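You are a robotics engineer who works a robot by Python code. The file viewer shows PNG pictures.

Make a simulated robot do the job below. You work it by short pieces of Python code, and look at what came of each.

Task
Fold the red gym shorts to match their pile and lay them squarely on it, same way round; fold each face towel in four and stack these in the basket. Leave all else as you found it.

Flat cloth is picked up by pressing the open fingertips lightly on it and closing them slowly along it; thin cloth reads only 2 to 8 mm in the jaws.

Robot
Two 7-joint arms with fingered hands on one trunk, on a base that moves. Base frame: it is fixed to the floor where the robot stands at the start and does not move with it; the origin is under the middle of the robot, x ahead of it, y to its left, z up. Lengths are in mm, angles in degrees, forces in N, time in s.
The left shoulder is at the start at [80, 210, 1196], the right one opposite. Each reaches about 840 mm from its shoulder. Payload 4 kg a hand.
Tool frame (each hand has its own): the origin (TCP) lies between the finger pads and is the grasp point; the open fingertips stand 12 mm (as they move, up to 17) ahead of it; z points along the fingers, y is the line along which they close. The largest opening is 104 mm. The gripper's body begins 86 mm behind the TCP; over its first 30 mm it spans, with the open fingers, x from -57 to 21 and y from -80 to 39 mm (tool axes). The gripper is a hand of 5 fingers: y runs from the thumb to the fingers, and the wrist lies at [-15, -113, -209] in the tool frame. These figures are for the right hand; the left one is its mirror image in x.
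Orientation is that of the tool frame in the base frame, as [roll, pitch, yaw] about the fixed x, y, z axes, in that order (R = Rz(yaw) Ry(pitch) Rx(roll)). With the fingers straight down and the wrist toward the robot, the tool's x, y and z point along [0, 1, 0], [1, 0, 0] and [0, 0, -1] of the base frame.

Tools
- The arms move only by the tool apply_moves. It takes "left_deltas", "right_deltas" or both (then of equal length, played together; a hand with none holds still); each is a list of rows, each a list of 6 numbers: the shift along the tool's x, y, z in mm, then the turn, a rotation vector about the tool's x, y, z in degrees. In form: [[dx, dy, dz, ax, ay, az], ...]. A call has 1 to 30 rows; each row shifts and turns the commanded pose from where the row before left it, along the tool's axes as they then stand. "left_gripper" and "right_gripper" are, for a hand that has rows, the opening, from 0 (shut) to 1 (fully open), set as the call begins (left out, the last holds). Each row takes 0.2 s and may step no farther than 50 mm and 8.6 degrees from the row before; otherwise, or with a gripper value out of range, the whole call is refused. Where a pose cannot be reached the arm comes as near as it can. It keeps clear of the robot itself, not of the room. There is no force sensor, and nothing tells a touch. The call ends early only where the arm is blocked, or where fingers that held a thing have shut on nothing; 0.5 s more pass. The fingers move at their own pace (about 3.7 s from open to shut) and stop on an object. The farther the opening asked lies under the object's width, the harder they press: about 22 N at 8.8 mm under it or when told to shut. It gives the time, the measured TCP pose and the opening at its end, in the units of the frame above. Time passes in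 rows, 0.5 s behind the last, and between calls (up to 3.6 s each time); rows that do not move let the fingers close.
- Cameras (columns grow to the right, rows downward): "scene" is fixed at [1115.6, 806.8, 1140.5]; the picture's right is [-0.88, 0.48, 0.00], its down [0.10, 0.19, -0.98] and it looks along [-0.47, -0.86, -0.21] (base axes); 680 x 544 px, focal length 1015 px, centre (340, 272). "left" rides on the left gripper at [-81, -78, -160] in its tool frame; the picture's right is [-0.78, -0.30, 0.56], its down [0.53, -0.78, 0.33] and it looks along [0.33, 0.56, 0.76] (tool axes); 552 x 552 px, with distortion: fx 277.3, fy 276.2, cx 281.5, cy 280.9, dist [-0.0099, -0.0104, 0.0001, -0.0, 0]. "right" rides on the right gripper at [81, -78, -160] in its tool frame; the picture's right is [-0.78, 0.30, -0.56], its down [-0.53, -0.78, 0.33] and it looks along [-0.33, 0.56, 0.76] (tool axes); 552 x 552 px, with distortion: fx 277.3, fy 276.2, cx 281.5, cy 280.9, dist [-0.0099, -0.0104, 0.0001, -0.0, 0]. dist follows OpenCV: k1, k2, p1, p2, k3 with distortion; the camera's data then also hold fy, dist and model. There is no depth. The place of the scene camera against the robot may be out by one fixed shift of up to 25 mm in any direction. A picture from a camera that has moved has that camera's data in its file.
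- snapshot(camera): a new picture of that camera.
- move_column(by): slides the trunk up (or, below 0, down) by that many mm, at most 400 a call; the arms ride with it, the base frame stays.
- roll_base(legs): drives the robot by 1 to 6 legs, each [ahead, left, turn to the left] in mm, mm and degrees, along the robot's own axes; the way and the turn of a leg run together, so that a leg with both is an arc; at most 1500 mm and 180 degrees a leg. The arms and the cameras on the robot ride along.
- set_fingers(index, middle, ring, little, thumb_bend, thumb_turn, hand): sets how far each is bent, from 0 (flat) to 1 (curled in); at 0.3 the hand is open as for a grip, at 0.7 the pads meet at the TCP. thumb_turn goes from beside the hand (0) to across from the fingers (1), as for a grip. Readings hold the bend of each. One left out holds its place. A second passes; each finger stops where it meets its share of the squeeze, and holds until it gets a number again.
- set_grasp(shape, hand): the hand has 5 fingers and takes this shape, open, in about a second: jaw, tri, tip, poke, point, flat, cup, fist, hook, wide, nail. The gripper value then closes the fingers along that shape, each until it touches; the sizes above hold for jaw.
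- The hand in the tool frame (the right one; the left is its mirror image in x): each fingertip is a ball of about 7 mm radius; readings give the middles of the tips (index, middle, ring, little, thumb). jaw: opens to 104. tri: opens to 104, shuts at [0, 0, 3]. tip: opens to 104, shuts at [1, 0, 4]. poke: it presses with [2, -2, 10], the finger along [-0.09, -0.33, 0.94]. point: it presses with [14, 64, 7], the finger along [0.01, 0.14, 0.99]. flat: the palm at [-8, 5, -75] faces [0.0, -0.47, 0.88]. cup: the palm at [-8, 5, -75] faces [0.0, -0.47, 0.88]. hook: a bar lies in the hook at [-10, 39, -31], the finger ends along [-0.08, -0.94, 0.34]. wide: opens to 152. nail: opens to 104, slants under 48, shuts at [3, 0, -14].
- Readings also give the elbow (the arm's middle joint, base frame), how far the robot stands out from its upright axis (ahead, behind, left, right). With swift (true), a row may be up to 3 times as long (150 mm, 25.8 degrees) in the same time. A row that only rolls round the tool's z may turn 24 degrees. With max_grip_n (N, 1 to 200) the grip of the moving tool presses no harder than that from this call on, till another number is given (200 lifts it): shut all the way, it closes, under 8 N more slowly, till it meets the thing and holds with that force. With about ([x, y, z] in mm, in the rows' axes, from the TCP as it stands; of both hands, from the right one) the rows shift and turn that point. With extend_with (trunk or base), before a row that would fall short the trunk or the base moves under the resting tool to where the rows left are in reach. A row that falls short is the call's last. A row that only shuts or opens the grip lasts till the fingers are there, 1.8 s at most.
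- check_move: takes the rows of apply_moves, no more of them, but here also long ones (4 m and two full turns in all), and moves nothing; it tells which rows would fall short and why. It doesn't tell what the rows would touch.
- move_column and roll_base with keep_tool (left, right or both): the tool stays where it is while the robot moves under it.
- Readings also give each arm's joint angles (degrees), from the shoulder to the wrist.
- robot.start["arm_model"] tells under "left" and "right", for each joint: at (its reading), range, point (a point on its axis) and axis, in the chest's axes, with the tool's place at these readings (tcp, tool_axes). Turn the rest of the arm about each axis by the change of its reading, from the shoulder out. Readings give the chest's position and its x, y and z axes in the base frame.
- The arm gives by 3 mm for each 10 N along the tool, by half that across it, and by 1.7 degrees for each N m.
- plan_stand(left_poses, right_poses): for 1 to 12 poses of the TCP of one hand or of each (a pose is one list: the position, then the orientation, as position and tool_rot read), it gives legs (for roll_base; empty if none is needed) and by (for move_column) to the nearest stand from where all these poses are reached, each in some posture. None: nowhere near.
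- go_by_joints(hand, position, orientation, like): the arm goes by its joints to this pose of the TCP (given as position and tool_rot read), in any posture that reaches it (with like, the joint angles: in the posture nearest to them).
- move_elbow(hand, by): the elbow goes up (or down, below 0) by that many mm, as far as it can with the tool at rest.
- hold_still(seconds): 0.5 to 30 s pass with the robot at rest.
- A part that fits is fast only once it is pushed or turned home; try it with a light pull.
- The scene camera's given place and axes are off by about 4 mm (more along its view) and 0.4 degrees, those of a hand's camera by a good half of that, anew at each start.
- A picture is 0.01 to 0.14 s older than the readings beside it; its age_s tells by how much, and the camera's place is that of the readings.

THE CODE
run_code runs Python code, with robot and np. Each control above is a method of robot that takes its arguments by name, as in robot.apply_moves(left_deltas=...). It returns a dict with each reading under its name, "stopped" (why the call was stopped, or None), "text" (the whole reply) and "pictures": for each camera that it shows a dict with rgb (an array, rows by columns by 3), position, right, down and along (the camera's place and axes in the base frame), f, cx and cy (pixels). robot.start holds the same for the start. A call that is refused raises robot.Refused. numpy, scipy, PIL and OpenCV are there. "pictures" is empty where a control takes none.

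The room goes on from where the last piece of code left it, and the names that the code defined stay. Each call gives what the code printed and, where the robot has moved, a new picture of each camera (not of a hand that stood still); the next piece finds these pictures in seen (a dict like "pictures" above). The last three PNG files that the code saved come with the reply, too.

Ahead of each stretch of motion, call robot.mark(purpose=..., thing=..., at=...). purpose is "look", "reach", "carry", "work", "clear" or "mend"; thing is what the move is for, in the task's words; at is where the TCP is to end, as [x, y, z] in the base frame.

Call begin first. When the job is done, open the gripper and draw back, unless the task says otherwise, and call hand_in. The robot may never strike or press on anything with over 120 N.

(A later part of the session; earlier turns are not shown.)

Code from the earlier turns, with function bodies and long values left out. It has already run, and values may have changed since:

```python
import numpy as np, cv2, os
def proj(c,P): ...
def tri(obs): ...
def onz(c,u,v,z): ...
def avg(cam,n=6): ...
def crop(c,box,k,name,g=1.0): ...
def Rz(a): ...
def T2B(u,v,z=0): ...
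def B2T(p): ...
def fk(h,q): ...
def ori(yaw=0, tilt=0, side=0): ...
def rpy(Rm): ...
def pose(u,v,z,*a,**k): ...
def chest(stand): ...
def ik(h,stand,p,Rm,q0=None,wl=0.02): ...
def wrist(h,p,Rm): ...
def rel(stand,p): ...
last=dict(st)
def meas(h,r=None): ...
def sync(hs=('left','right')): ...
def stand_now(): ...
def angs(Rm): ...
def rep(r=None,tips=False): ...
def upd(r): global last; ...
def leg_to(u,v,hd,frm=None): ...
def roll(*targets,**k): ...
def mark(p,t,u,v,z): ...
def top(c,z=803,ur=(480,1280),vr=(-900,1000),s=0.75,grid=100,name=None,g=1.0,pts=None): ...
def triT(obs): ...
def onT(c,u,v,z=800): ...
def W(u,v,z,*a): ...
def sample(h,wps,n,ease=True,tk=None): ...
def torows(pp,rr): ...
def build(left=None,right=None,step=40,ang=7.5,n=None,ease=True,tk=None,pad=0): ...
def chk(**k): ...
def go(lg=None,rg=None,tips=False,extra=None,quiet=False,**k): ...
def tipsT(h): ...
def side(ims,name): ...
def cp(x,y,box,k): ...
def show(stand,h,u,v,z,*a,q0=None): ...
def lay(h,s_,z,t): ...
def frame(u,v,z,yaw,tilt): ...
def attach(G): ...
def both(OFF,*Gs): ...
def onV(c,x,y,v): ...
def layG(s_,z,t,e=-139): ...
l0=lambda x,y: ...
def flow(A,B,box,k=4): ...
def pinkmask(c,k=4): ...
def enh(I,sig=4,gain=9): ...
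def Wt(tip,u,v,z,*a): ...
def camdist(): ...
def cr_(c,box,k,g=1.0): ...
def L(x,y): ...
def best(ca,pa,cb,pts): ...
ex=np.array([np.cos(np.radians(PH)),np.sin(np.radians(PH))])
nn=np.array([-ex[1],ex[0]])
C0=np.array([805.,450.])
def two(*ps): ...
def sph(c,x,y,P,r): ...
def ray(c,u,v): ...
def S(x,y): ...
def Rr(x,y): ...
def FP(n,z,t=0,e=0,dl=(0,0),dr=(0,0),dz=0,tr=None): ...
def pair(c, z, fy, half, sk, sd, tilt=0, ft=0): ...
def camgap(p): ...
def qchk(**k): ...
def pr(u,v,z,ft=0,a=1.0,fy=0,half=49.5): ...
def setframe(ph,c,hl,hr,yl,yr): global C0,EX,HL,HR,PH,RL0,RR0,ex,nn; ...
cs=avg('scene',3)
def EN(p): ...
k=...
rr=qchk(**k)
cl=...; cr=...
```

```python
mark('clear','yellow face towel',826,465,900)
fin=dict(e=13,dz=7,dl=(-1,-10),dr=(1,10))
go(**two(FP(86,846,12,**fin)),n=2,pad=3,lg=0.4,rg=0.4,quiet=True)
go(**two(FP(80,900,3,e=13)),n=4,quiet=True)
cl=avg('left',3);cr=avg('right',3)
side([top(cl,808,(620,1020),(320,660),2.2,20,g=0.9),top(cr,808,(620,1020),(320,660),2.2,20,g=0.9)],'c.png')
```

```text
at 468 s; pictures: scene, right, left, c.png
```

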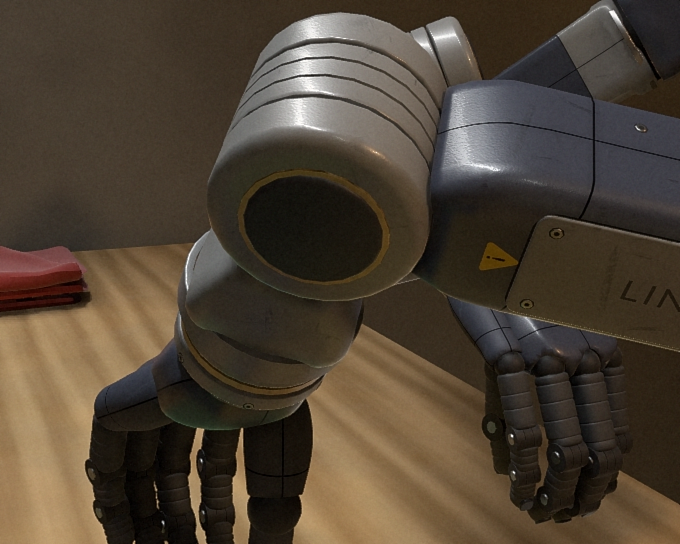

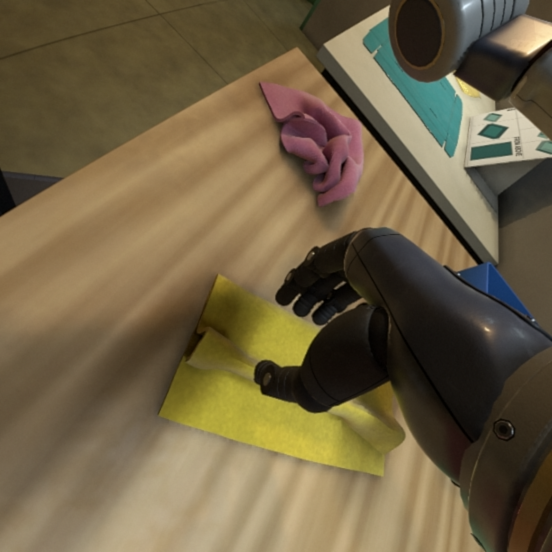

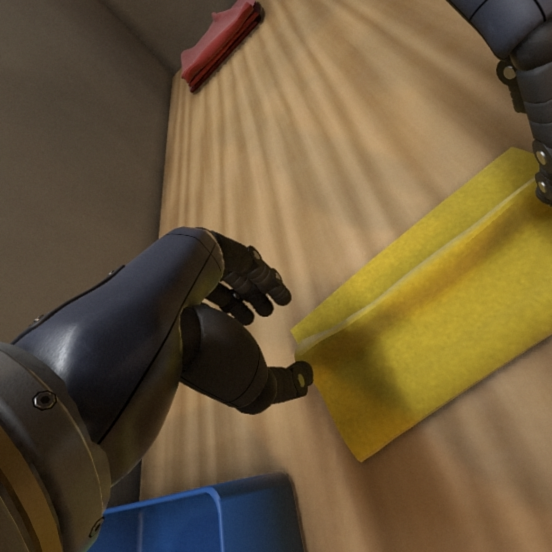

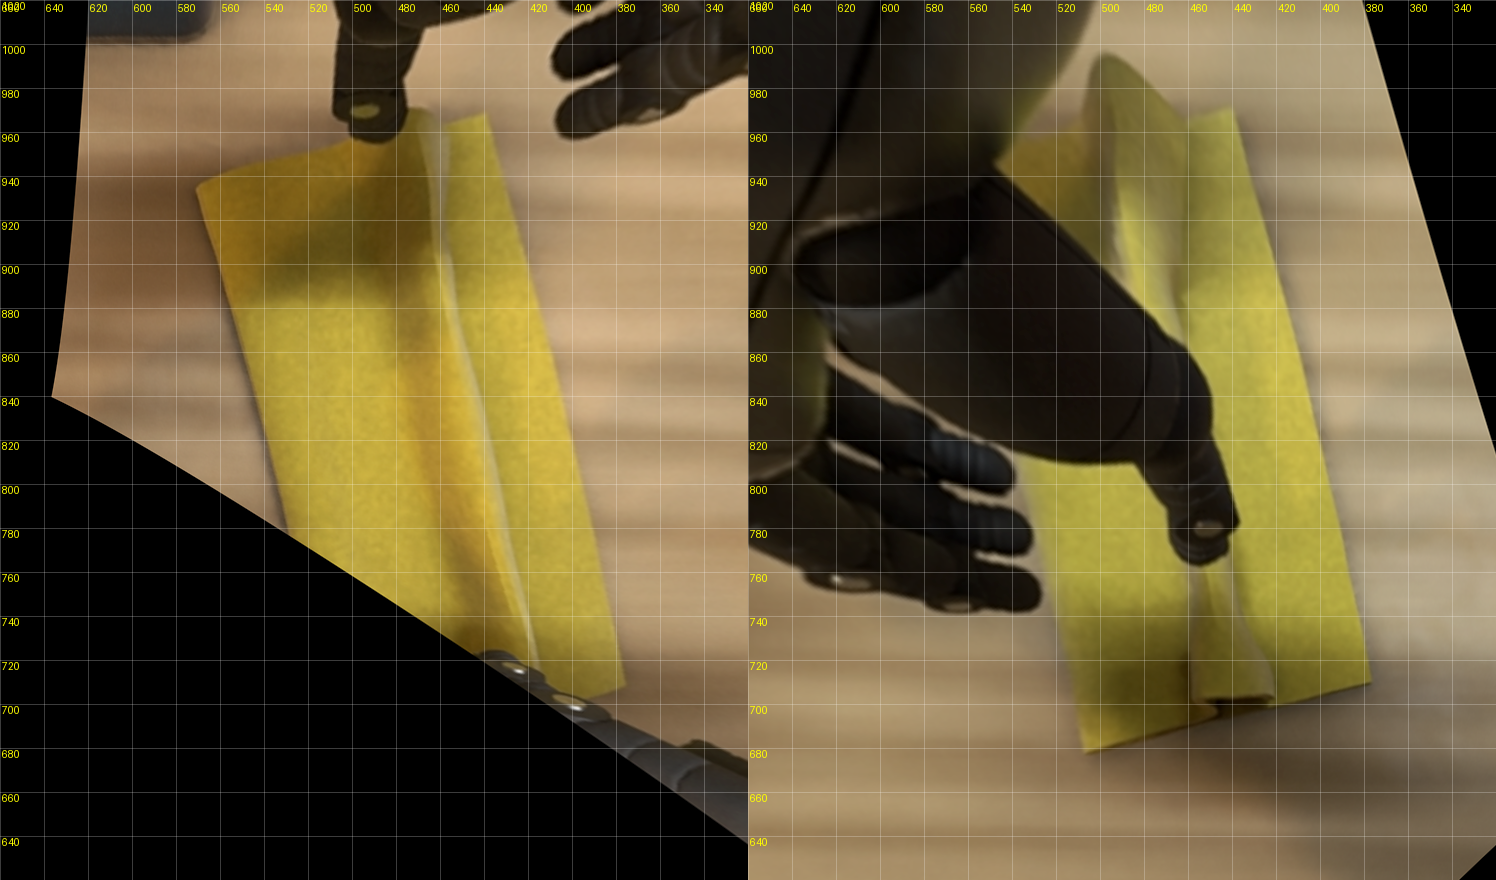

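```python
cl=avg('left',5);cr=avg('right',5)
br=(150,260,430,490);bl=(280,140,552,470)
side([cr_(cr,br,4,0.8),cr_(cl,bl,3,0.8)],'c.png')
print('far apex',triT([(cl,297,359),(cr,405,436)]))
```

```text
far apex (array([953.1, 483.6, 838.4]), [1.6, 1.6])
at 468 s; pictures: c.png
```

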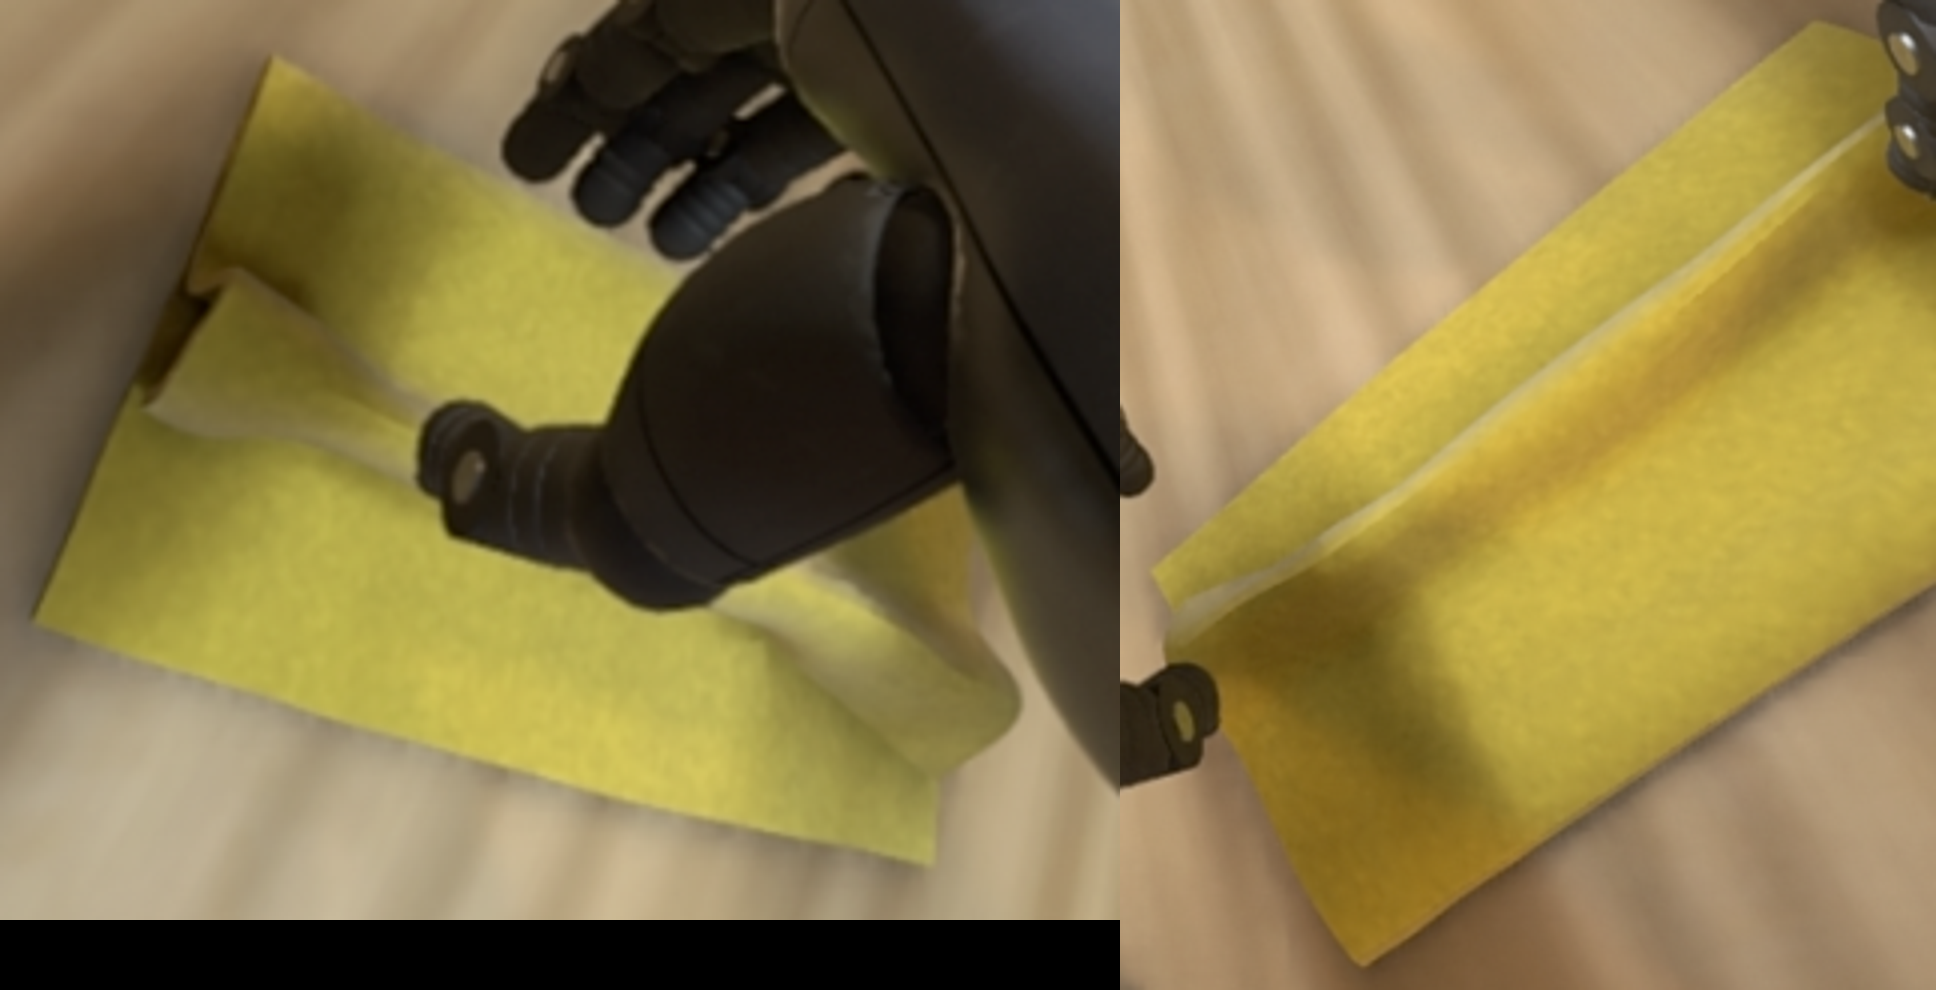

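```python
def L(x,y): return cp(x-1120,y,bl,3)
def Rr(x,y): return cp(x,y,br,4)
rid=[L(1172,648),L(1330,555),L(1500,425),L(1690,275),L(1880,122),L(1960,60)]
for p in [(235,275),(320,335),(400,405),(830,565),(920,630),(1005,695)]:
    q,e=best(cr,Rr(*p),cl,rid);print('ridge',q,EN(q),e)
for p in [(148,405),(230,437),(380,470),(760,640),(935,778)]:
    q=onT(cr,*Rr(*p),807);print('foot',q,EN(q))
for p in [(192,288),(273,57),(33,620),(933,865)]:
    q=onT(cr,*Rr(*p),807);print('pt',q,EN(q))
```

```text
ridge [704.6 439.  841.3] [-110.1   69.2  841.3] 10.2
ridge [717.3 441.2 851.9] [-97.2  69.1 851.9] 2.1
ridge [739.5 442.3 847.9] [-75.1  66.4 847.9] 0.0
ridge [859.5 473.8 850.9] [ 48.5  76.5 850.9] 0.1
ridge [903.9 479.2 843.1] [ 93.2  74.1 843.1] 0.2
ridge [946.1 481.9 839.5] [135.2  69.5 839.5] 0.0
foot [704.2 422.2 807. ] [-113.4   52.7  807. ]
foot [723.6 426.5 807. ] [-93.5  53.6 807. ]
foot [759.1 439.9 807. ] [-56.2  60.6 807. ]
foot [885.  463.2 807. ] [ 71.8  61.7 807. ]
foot [965.1 461.7 807. ] [150.4  46.3 807. ]
pt [696.7 448.2 807. ] [-116.2   79.6  807. ]
pt [678.3 507.3 807. ] [-124.1  141.   807. ]
pt [710.3 377.  807. ] [-115.2    7.1  807. ]
pt [972.3 440.4 807. ] [153.8  24.1 807. ]
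at 468 s; pictures: none, as the robot has not moved
```

```python
setframe(13,(825,390),85,85,-77,103)
# ridge points in the new frame
for p in [(739.5,442.3,848),(859.5,473.8,851),(903.9,479.2,843),(710.3,377,807),(972.3,440.4,807),(678.3,507.3,807),(934,571,807)]: print(EN(p))
mark('mend','yellow face towel, standing hem',822,463,842)
g=dict(e=18)
k1=dict(**two(FP(70,840,0,dz=3,**g)),n=4)
k2=dict(**two(FP(72,858,10,dz=2,**g),FP(70,850,30,**g),FP(68,831,40,**g)),n=8)
r1=qchk(**k1);r2=qchk(**two(FP(70,840,0,dz=3,**g),FP(72,858,10,dz=2,**g),FP(70,850,30,**g),FP(68,831,40,**g)),n=12)
print(r1['text'][:60],r2['text'][:300])
st=(347.2,491.8,0,1193.5)
for h,(pp,Rm) in zip(('left','right'),FP(68,831,40,**g)):
    q,e,pts=ik(h,st,pp,Rm,q0=np.array(last[h+'_joint angles'],float));c,Rc=chest(st);print(h,e,q.round(),B2T(c+Rc@pts[3]).round(),B2T(wrist(h,pp,Rm)).round())
```

```text
[-71.5  70.2 848. ]
[ 52.5  73.9 851. ]
[ 96.9  69.2 843. ]
[-114.7   13.1  807. ]
[154.9  16.  807. ]
[-116.6  147.3  807. ]
[146.9 151.8 807. ]
every row is in reach
left fingertips at the last pose, as n every row is in reach
left fingertips at the last pose, as now bent (base frame): [[946.0, 374.0, 846.0], [963.0, 376.0, 846.0], [979.0, 381.0, 849.0], [993.0, 389.0, 860.0], [946.0, 418.0, 810.0]]
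right fingertips at the last pose, as now bent (base frame): [[772.0, 392.0, 810.0], [789.0, 395.0, 81
left 0.008149343437675875 [ 13.  35. -28.  50.  95. -68. -93.] [579. 747. 939.] [875. 698. 918.]
right 0.004753975120635358 [ 14.  67. -93.  87.  66. -89. -28.] [ 688.  197. 1078.] [ 748.  491. 1064.]
at 468 s; pictures: scene
```

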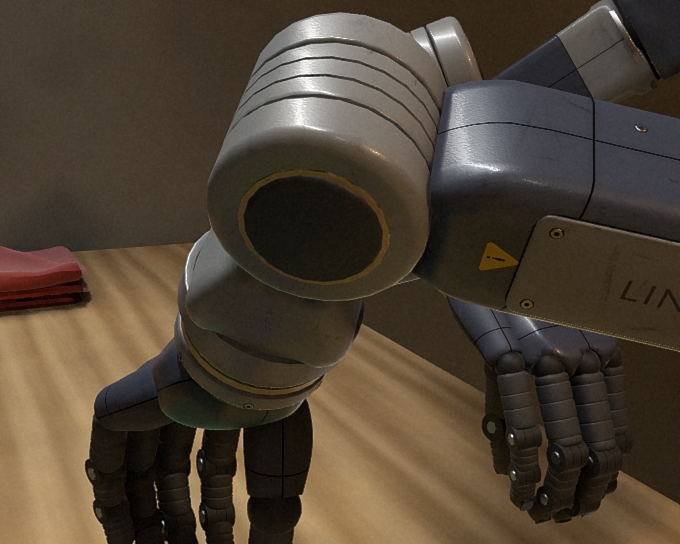

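```python
go(**two(FP(70,838,0,dz=4,**g)),n=4,lg=0.3,rg=0.3,quiet=True)
go(**two(FP(70,838,0,dz=4,**g)),n=1,lg=0,rg=0,quiet=True)
go(**two(FP(76,858,12,dz=2,**g),FP(76,852,32,**g),FP(72,832,38,**g)),n=8,tips=True)
cl=avg('left',3);cr=avg('right',3)
side([cr_(cr,(100,200,450,500),3,0.8),cr_(cl,(230,120,552,450),3,0.8)],'c.png')
```

```text
t 474.1 stopped None stand (np.float64(347.2), np.float64(491.8), 0.0, 1194.0)
  l [909.4 483.6 832.4] [-76.8  38.2   0. ] dev [0.2 0.3 0.4] w 0.0 q [ 16  34 -31  54  93 -67 -90] el [576. 752. 937.]
    tips [[-6.8, 8.2, 5.8], [12.1, 4.3, 3.8], [28.1, 0.8, 1.0], [42.8, 2.5, -11.8], [1.0, -8.1, 4.9]] [0.64, 0.71, 0.72, 0.72, 0.7, 1.0]
  r [744.4 446.  832.4] [102.8 -38.3  -0.3] dev [0.9 0.9 0.4] w 0.0 q [ 14  67 -93  89  66 -88 -27] el [ 694.  193. 1079.]
    tips [[5.8, 2.3, 3.9], [-12.2, 4.1, 3.5], [-27.2, 0.9, -0.4], [-42.0, 1.8, -11.7], [-3.1, -9.3, 4.0]] [0.7, 0.71, 0.72, 0.72, 0.7, 1.0]
at 474 s; pictures: scene, right, left
```

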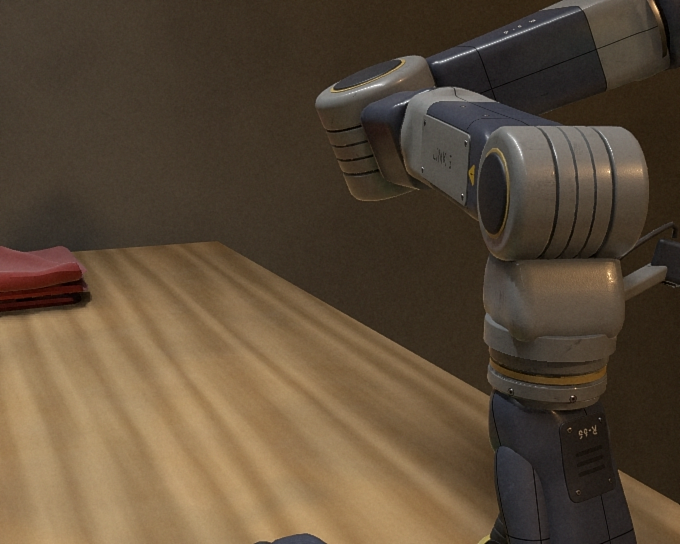

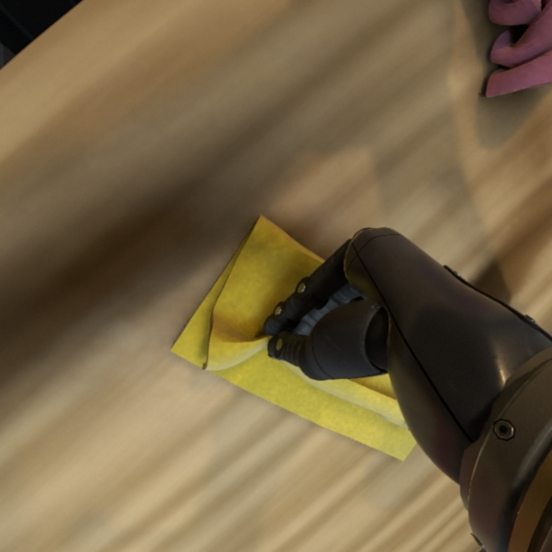

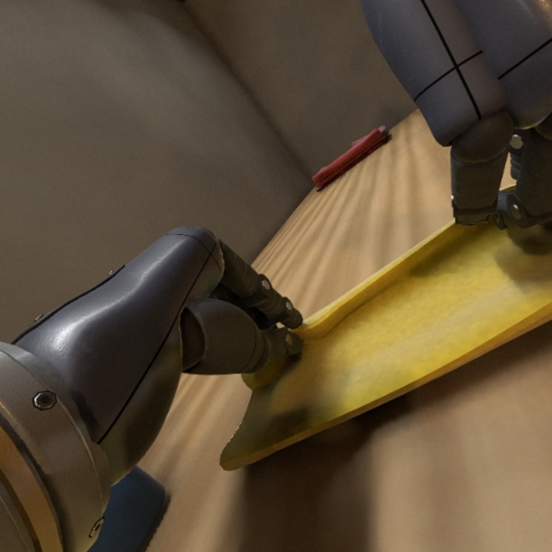

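```python
side([cr_(cr,(150,200,440,480),4,0.8),top(cr,812,(660,1000),(340,600),2.6,20,g=0.9)],'c.png')
for nm,p,z in [('fold near',(260,214),807),('bot near',(171,349),805),('bot far',(404,461),805),('tip',(204,369),825)]: print(nm,EN(onT(cr,*p,z)))
print(EN(onT(cl,221,467,810)))
```

```text
fold near [-118.4  132.8  807. ]
bot near [-114.6   15.3  805. ]
bot far [156.6  17.8 805. ]
tip [-91.3  22.5 825. ]
[160.6 135.2 810. ]
at 474 s; pictures: c.png
```

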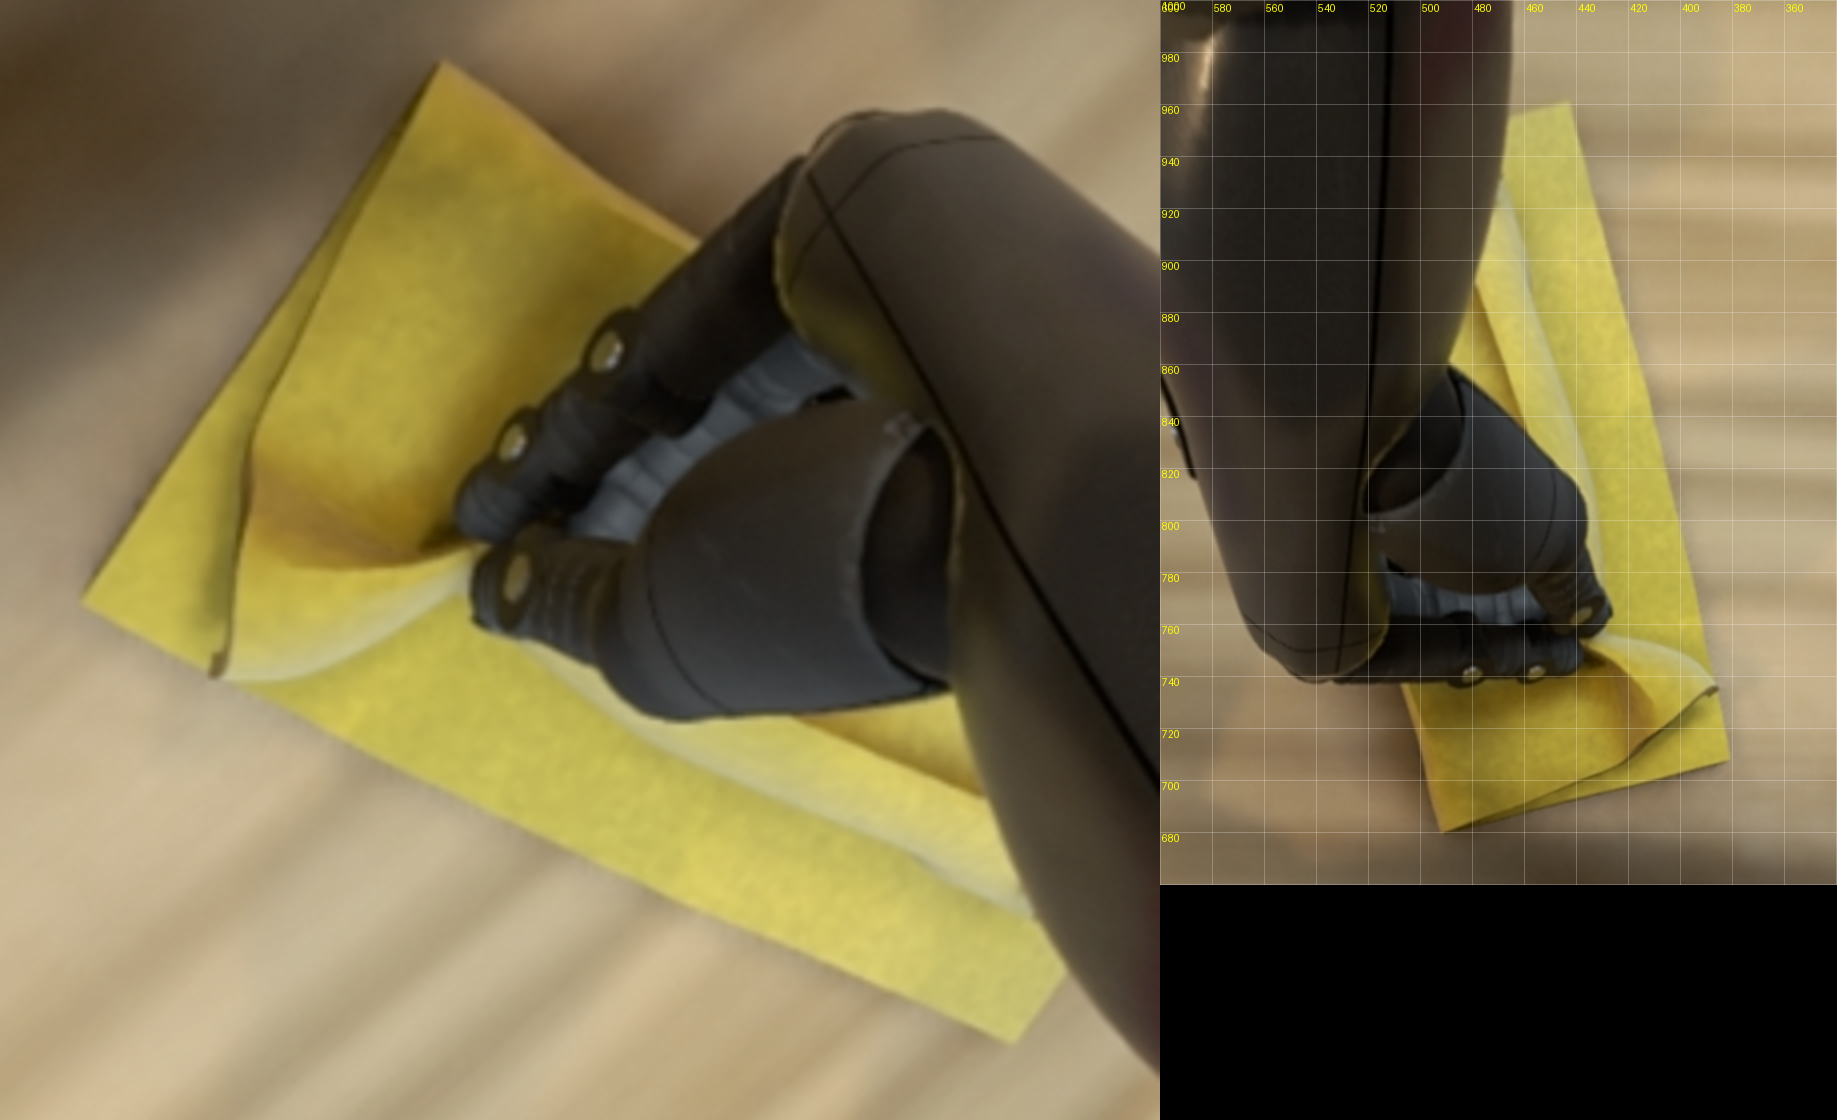

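```python
go(**two(FP(105,866,36,**g),FP(138,878,32,**g),FP(122,868,40,**g),FP(108,854,44,**g)),n=10,tips=False)
cl=avg('left',3);cr=avg('right',3)
side([cr_(cr,(130,180,440,500),3,0.8),top(cr,808,(660,1000),(340,600),2.6,20,g=0.9)],'c.png')
```

```text
t 476.6 stopped None stand (np.float64(347.2), np.float64(491.8), 0.0, 1192.9)
  l [901.3 519.3 853.5] [-77.1  43.8  -0.1] dev [ 0.2  0.9 -0.5] w 0.0 q [ 22  33 -30  56  98 -74 -92] el [563. 764. 932.]
  r [736.  480.9 853.2] [103.4 -43.9   0.3] dev [ 0.6  0.7 -0.8] w 0.0 q [  3  71 -92  84  69 -93 -21] el [ 712.  246. 1097.]
at 477 s; pictures: scene, right, left, c.png
```

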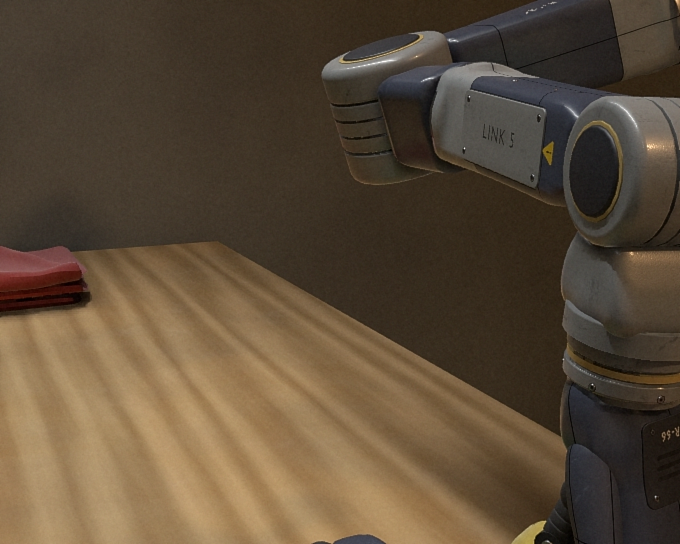

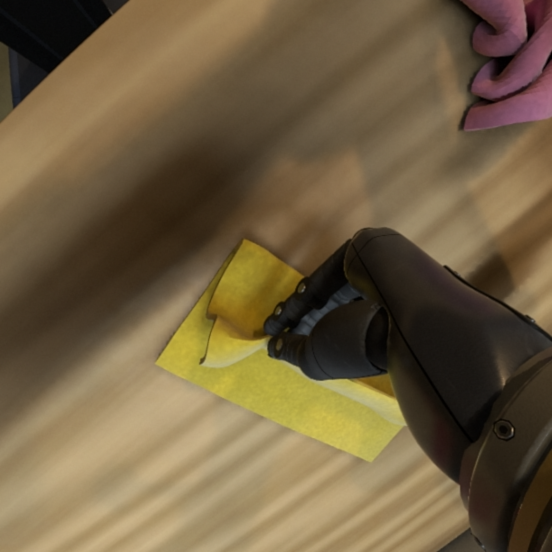

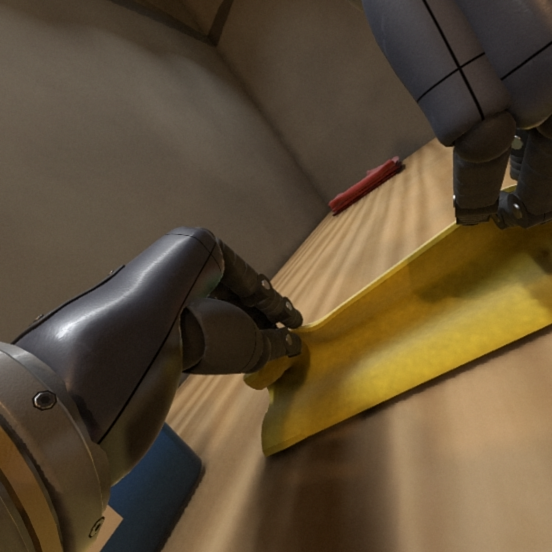

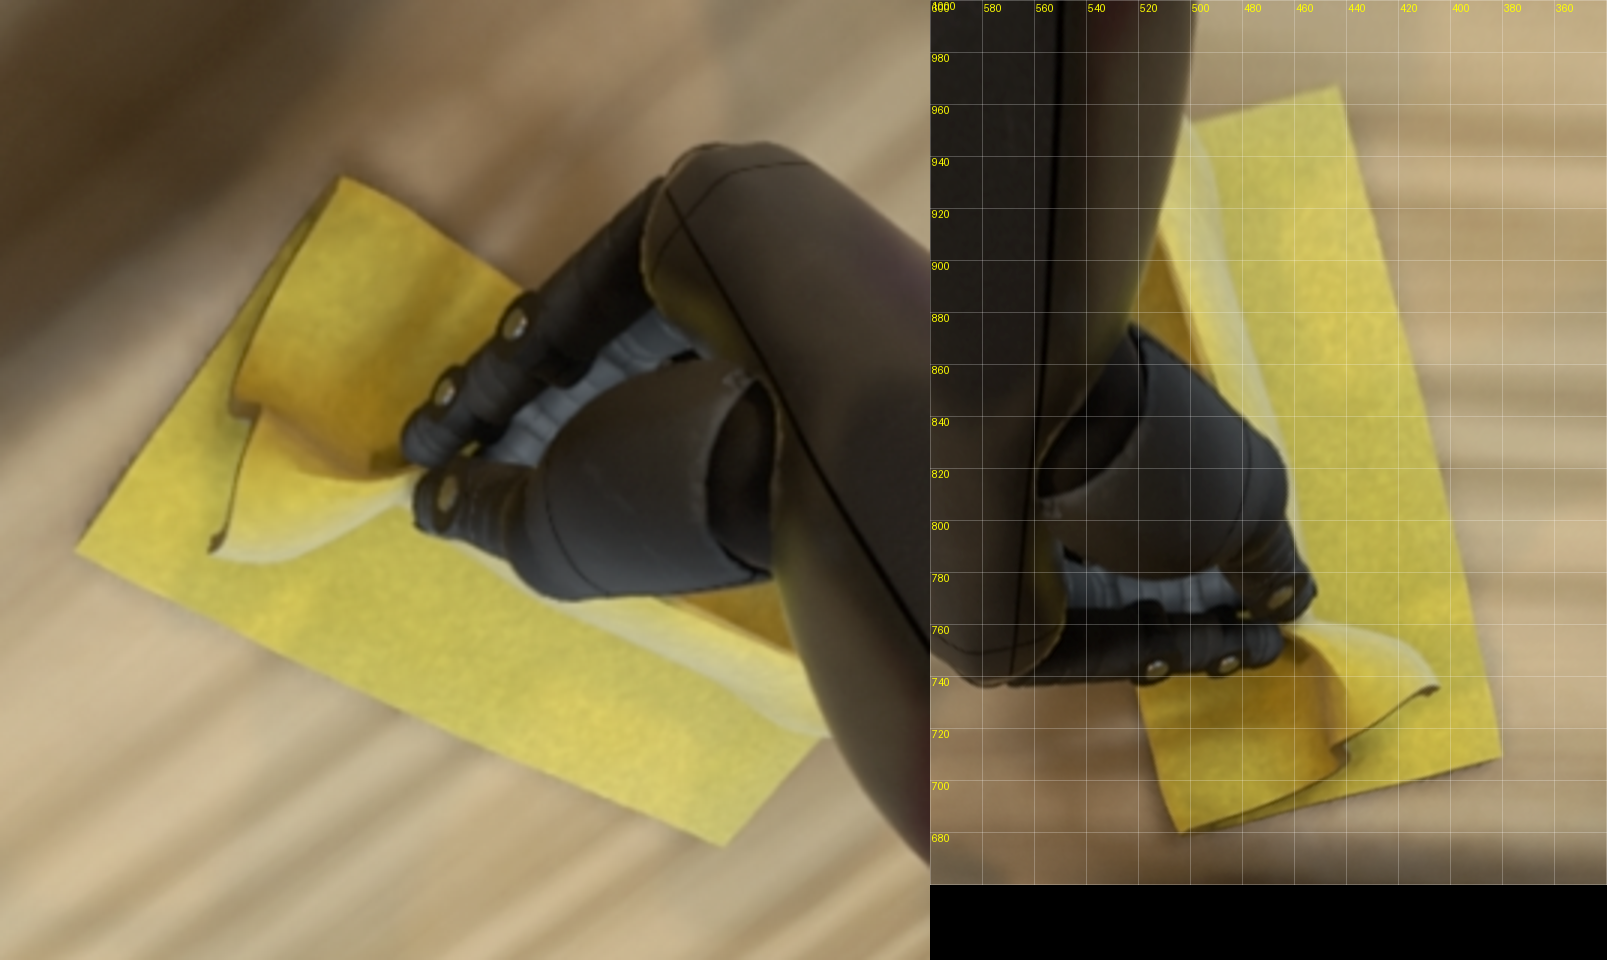

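```python
mark('clear','yellow face towel',817,500,876)
go(**two(FP(113,875,44,**g)),n=3,quiet=True)
go(**two(FP(110,877,44,**g)),n=2,pad=2,lg=0.35,rg=0.35,quiet=True)
cl=avg('left',3);cr=avg('right',3)
side([cr_(cr,(110,180,440,520),3,0.8),top(cr,808,(660,1000),(340,600),2.6,20,g=0.9)],'c.png')
```

```text
at 479 s; pictures: scene, right, left, c.png
```

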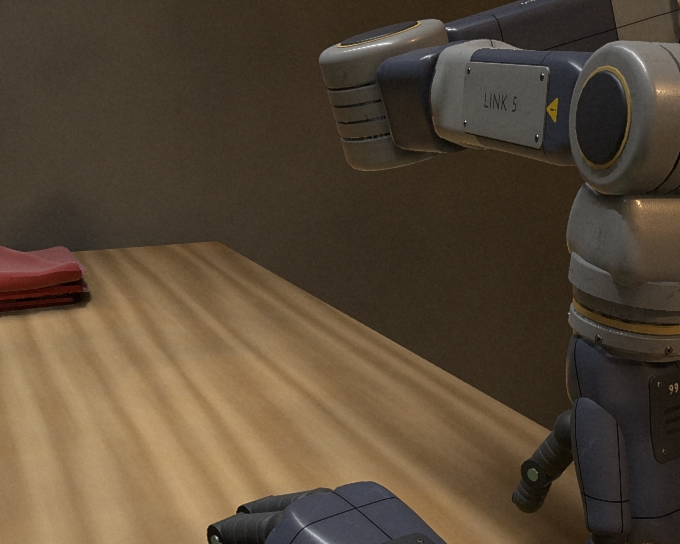

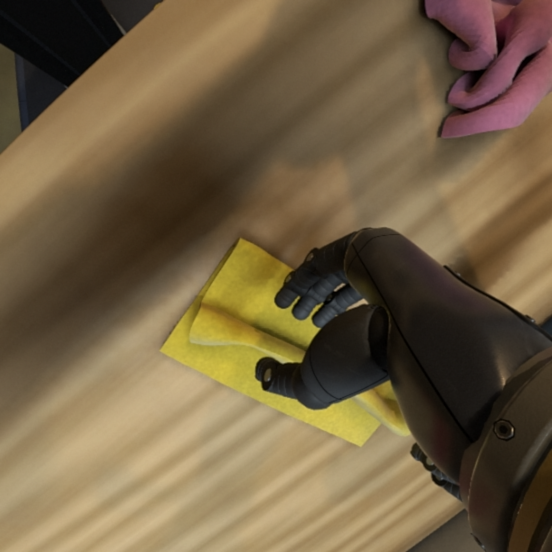

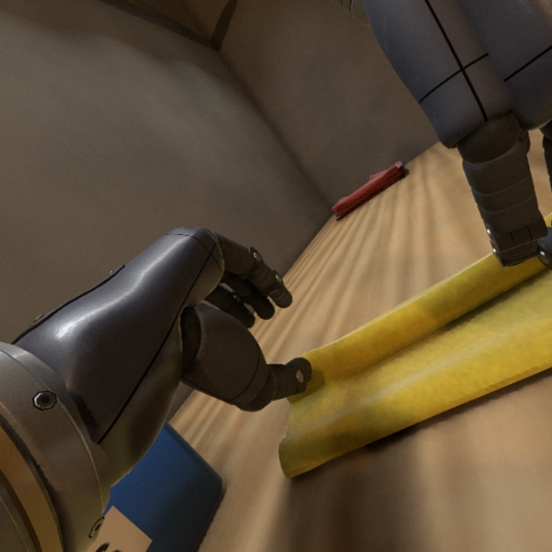

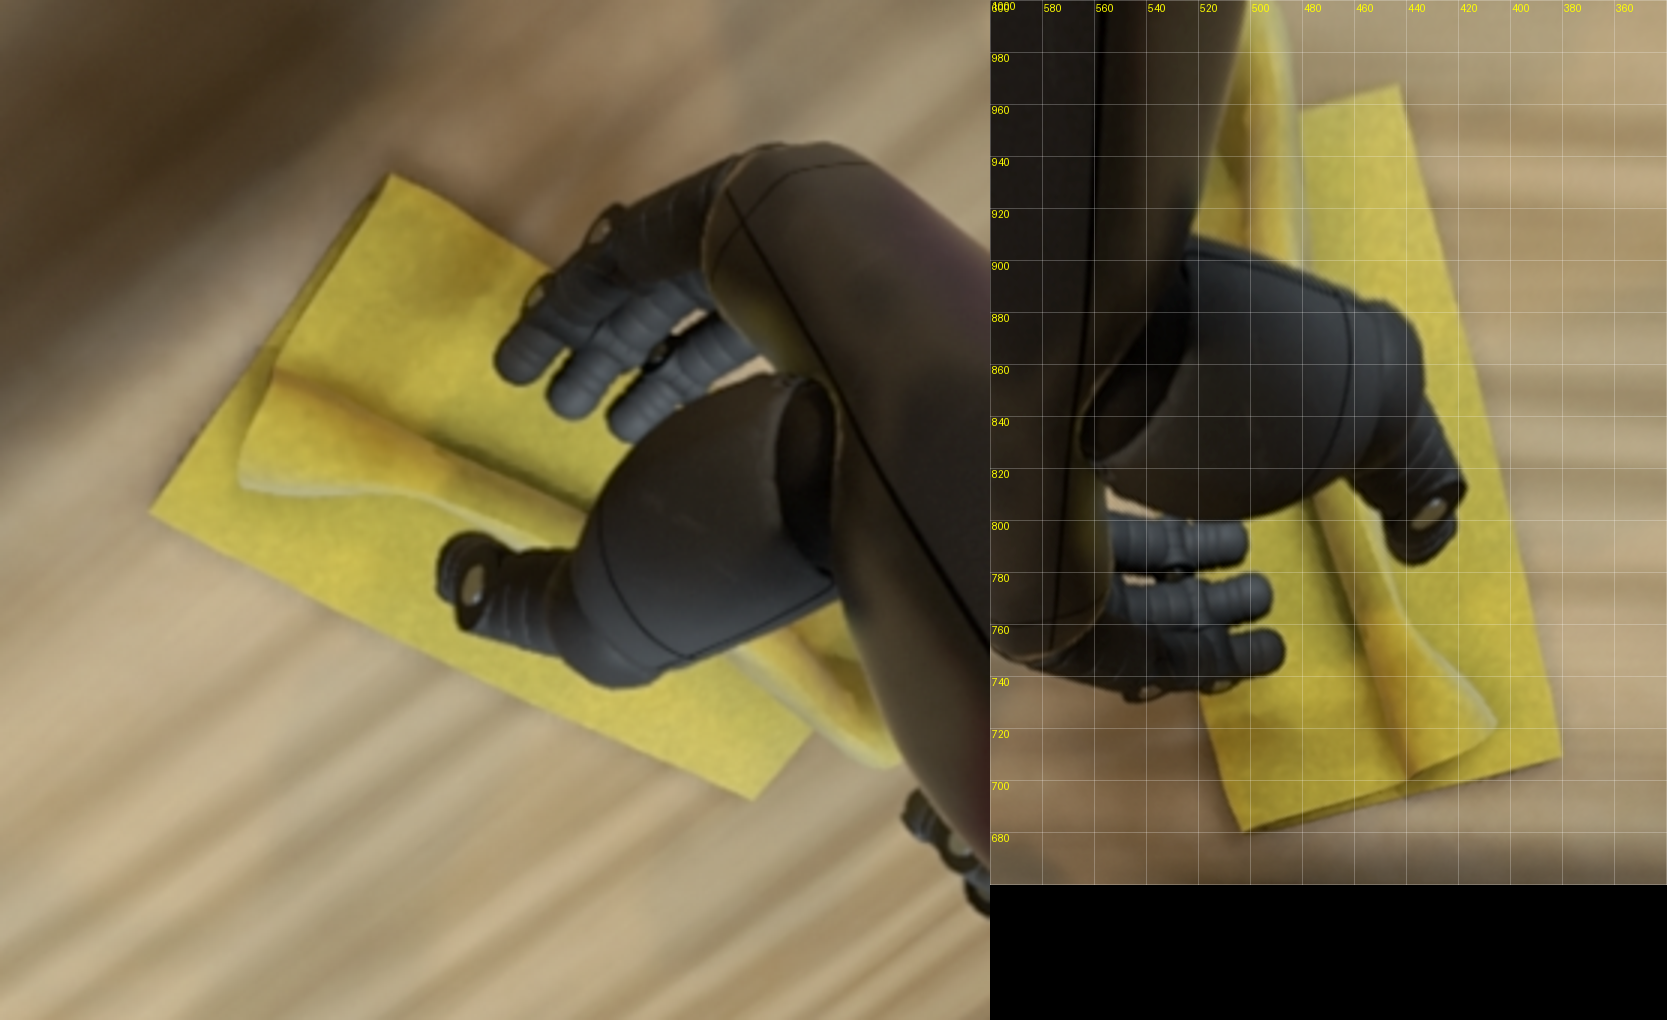

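```python
HL=HR=92;g=dict(e=16)
mark('mend','yellow face towel, standing hem',829,440,850)
k=dict(**two(FP(85,895,15,**g),FP(42,862,-25,**g)),n=10)
rr=chk(**k)
if 'every row' in rr['text']:
    go(**k,lg=0.8,rg=0.8,tips=True)
    cl=avg('left',4);cr=avg('right',4)
    side([cr_(cr,(100,200,450,500),3,0.8),cr_(cl,(230,170,552,470),3,0.8)],'c.png')
    print([EN(t) for t in tipsT('left')],[EN(t) for t in tipsT('right')])
```

```text
12 rows: every row is in reach
left fingertips at the last pose, as now bent (base frame): [[954.0, 350.0, 847.0], [971.0, 353.0, 847.0], [987.0, 353.0, 851.0], [1004.0, 349.0, 861.0], [954.0, 398.0, 870.0]]
right fingertips at the last pose, as now bent (base frame): [[766.0, 371.0, 869.0], [783.0, 373.0, 869.0], [799.0, 375.0, 873.0], [815.0, 374.0, 885.0], [778.0, 326.0, 848.0]]
t 482.1 stopped None stand (np.float64(347.2), np.float64(491.8), 0.0, 1193.7)
  l [920.8 454.4 862.7] [-77.  -25.2   0.1] dev [ 0.  -0.8  0.7] w 84.3 q [ -9  70 -56  37  58 -83 -39] el [ 705.  671. 1078.]
    tips [[-6.0, 47.6, 3.7], [11.5, 49.6, 3.6], [28.8, 48.6, 0.6], [42.7, 50.0, -15.0], [0.2, -50.2, 2.5]] [0.38, 0.38, 0.38, 0.39, 0.38, 0.98]
  r [741.7 412.9 861. ] [103.   24.9  -0.3] dev [ 0.2 -0.9 -1. ] w 84.0 q [ 56  42 -78  85 102 -83 -82] el [525. 105. 968.]
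    tips [[6.2, 47.9, 3.5], [-10.5, 48.8, 4.1], [-28.3, 48.5, -0.1], [-42.4, 46.8, -14.0], [-0.1, -49.7, 2.7]] [0.38, 0.38, 0.38, 0.41, 0.37, 0.98]
[array([ 1.018e+02, -3.000e-01,  8.391e+02]), array([119.4,  -2.2, 838.3]), array([136.6,  -2.5, 841.5]), array([150.5, -10.4, 855.1]), array([108. ,  87.7, 881.8])] [array([-82.2,  86. , 878. ]), array([-65.5,  87.1, 877.9]), array([-47.7,  85. , 881.7]), array([-33.7,  77.6, 893.6]), array([-75.8,  -2.9, 837.6])]
at 482 s; pictures: scene, right, left
```

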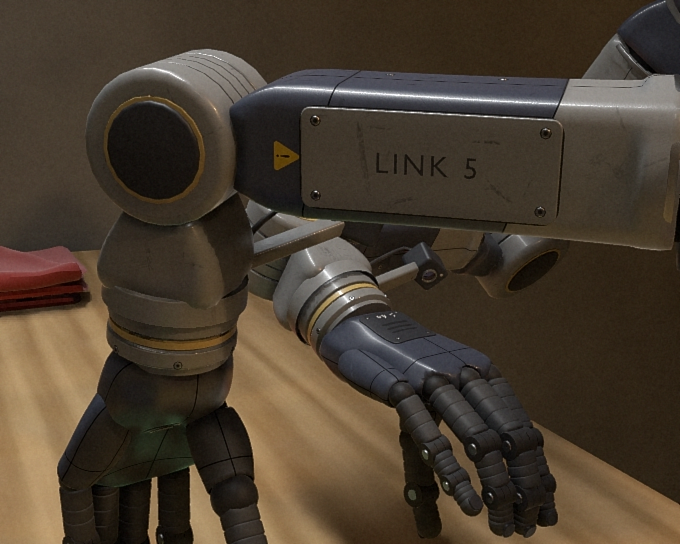

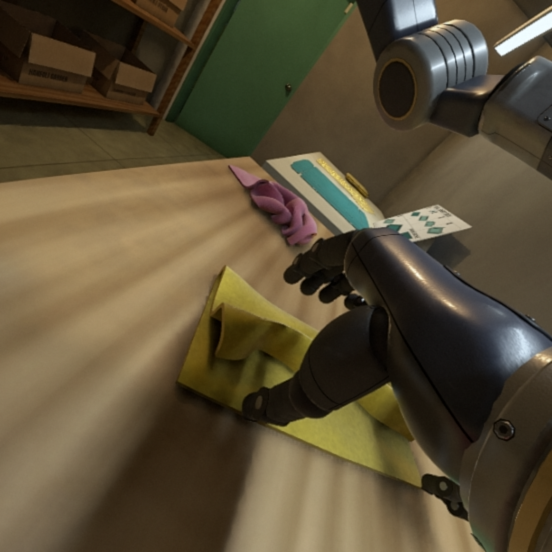

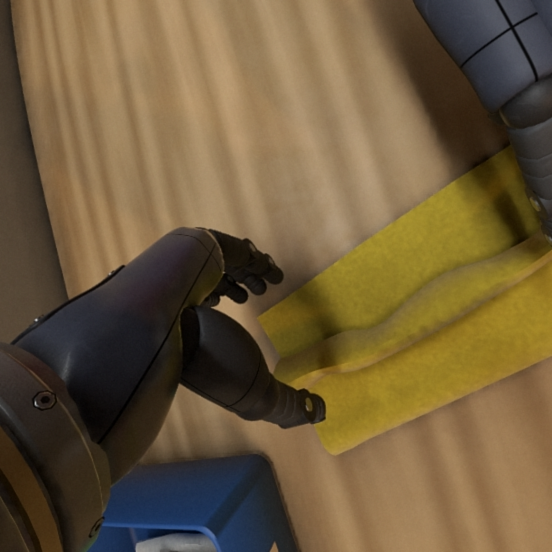

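```python
cl=avg('left',6);cr=avg('right',6)
br=(165,255,435,495);bl=(250,190,552,470)
side([cr_(cr,br,4,0.55),cr_(cl,bl,3,0.7)],'c.png')
```

```text
at 482 s; pictures: c.png
```

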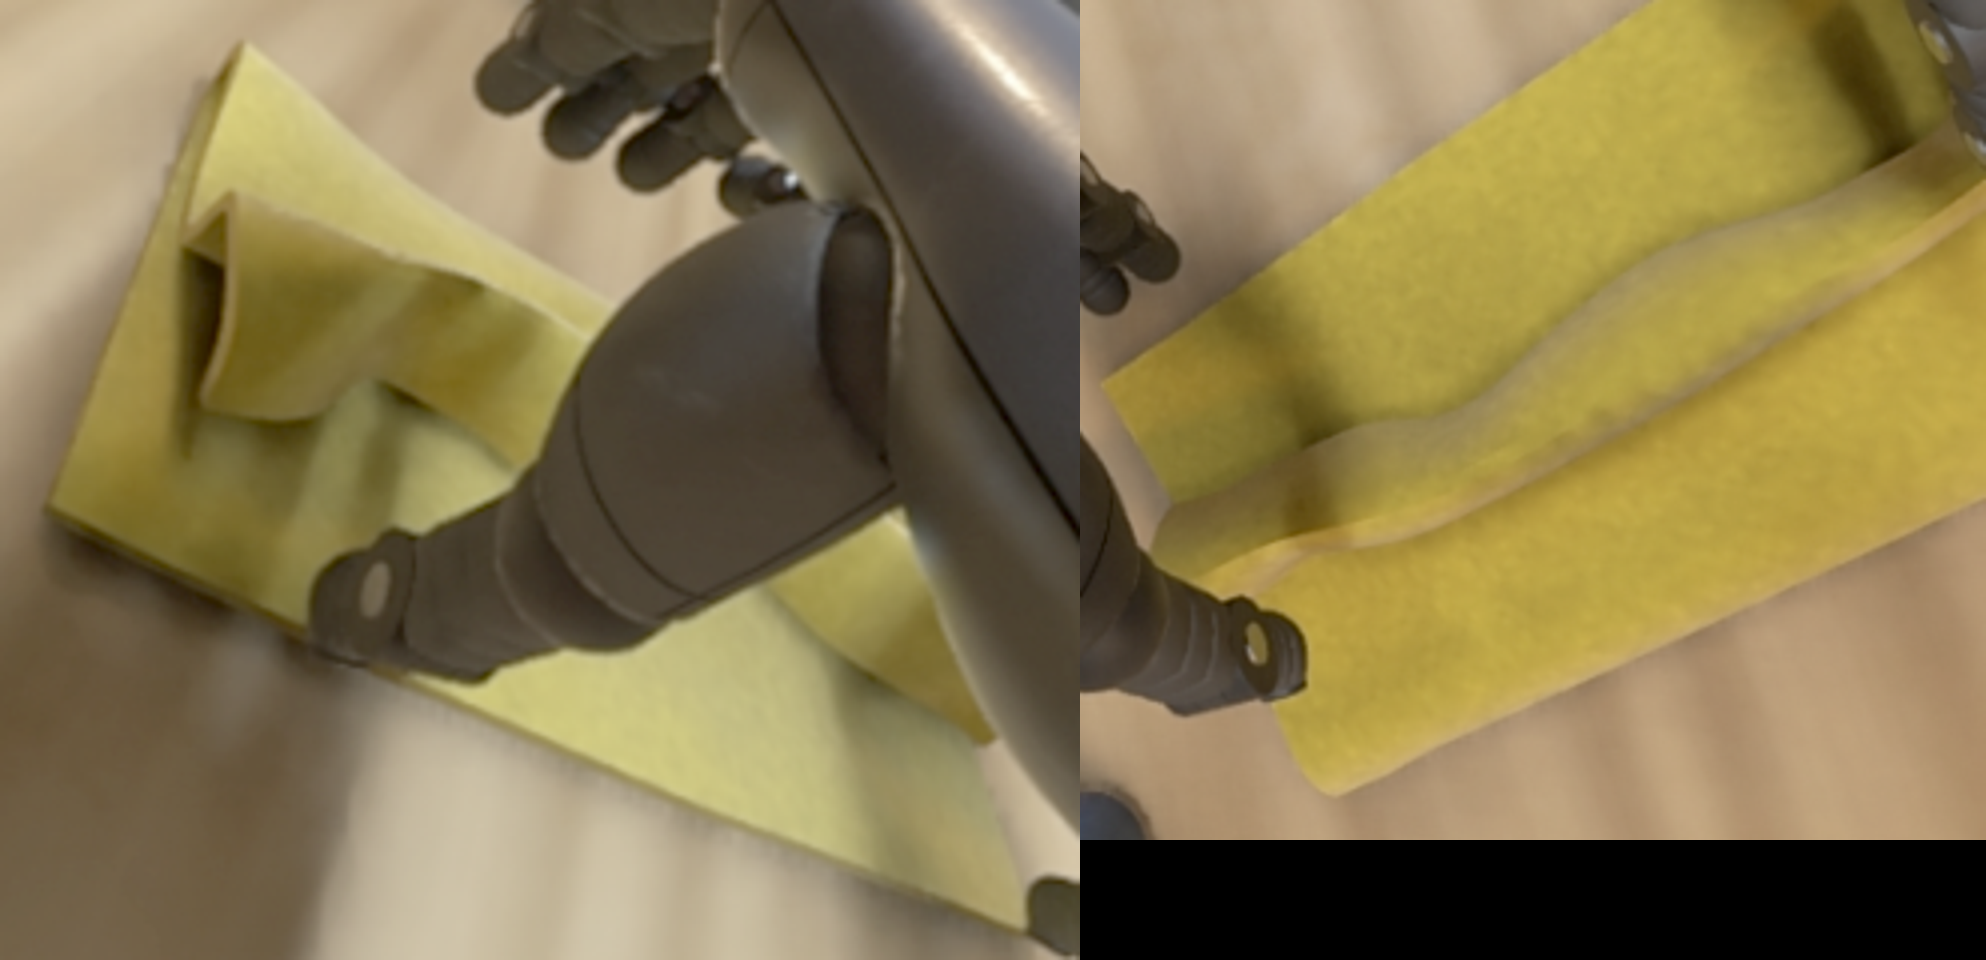

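```python
def L(x,y): return cp(x-1080,y,bl,3)
def Rr(x,y): return cp(x,y,br,4)
rid=[L(1200,585),L(1320,540),L(1450,505),L(1600,420),L(1800,305),L(1980,175),L(2100,100)]
for p in [(232,197),(330,232),(420,267),(500,292),(585,337),(880,520)]:
    q,e=best(cr,Rr(*p),cl,rid);print('ridge',EN(q),e)
for p in [(1200,585),(1320,540),(1450,505),(1600,420)]: print([EN(onT(cl,*L(*p),z)) for z in (830,845)])
for p in [(205,402),(380,382),(510,465),(790,610),(980,742)]: print('foot',EN(onT(cr,*Rr(*p),806)))
print('fold',EN(onT(cr,*Rr(243,43),815)),EN(onT(cl,*L(1335,795),812)),'edge',EN(onT(cr,*Rr(50,508),804)),EN(onT(cl,*L(1103,382),804)))
```

```text
ridge [-96.7  87.  809.4] 9.9
ridge [-82.6  80.5 826. ] 3.6
ridge [-67.2  76.8 836.8] 0.0
ridge [-49.6  76.9 842.1] 0.1
ridge [-23.1  81.2 840.8] 0.2
ridge [ 84.1  84.6 839.1] 0.0
[array([142.6,  78.9, 830. ]), array([134.3,  76.4, 845. ])]
[array([105.7,  82.6, 830. ]), array([100. ,  79.9, 845. ])]
[array([ 71.9,  89.2, 830. ]), array([ 68.7,  85.9, 845. ])]
[array([ 32.2,  87.3, 830. ]), array([ 31.6,  84.1, 845. ])]
foot [-93.3  45.3 806. ]
foot [-54.4  73.  806. ]
foot [-15.8  70.1 806. ]
foot [ 82.9  73.4 806. ]
foot [161.6  64.1 806. ]
fold [-114.1  145.8  815. ] [148.1 149.6 812. ] edge [-113.3   12.8  804. ] [151.6  14.2 804. ]
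at 482 s; pictures: none, as the robot has not moved
```

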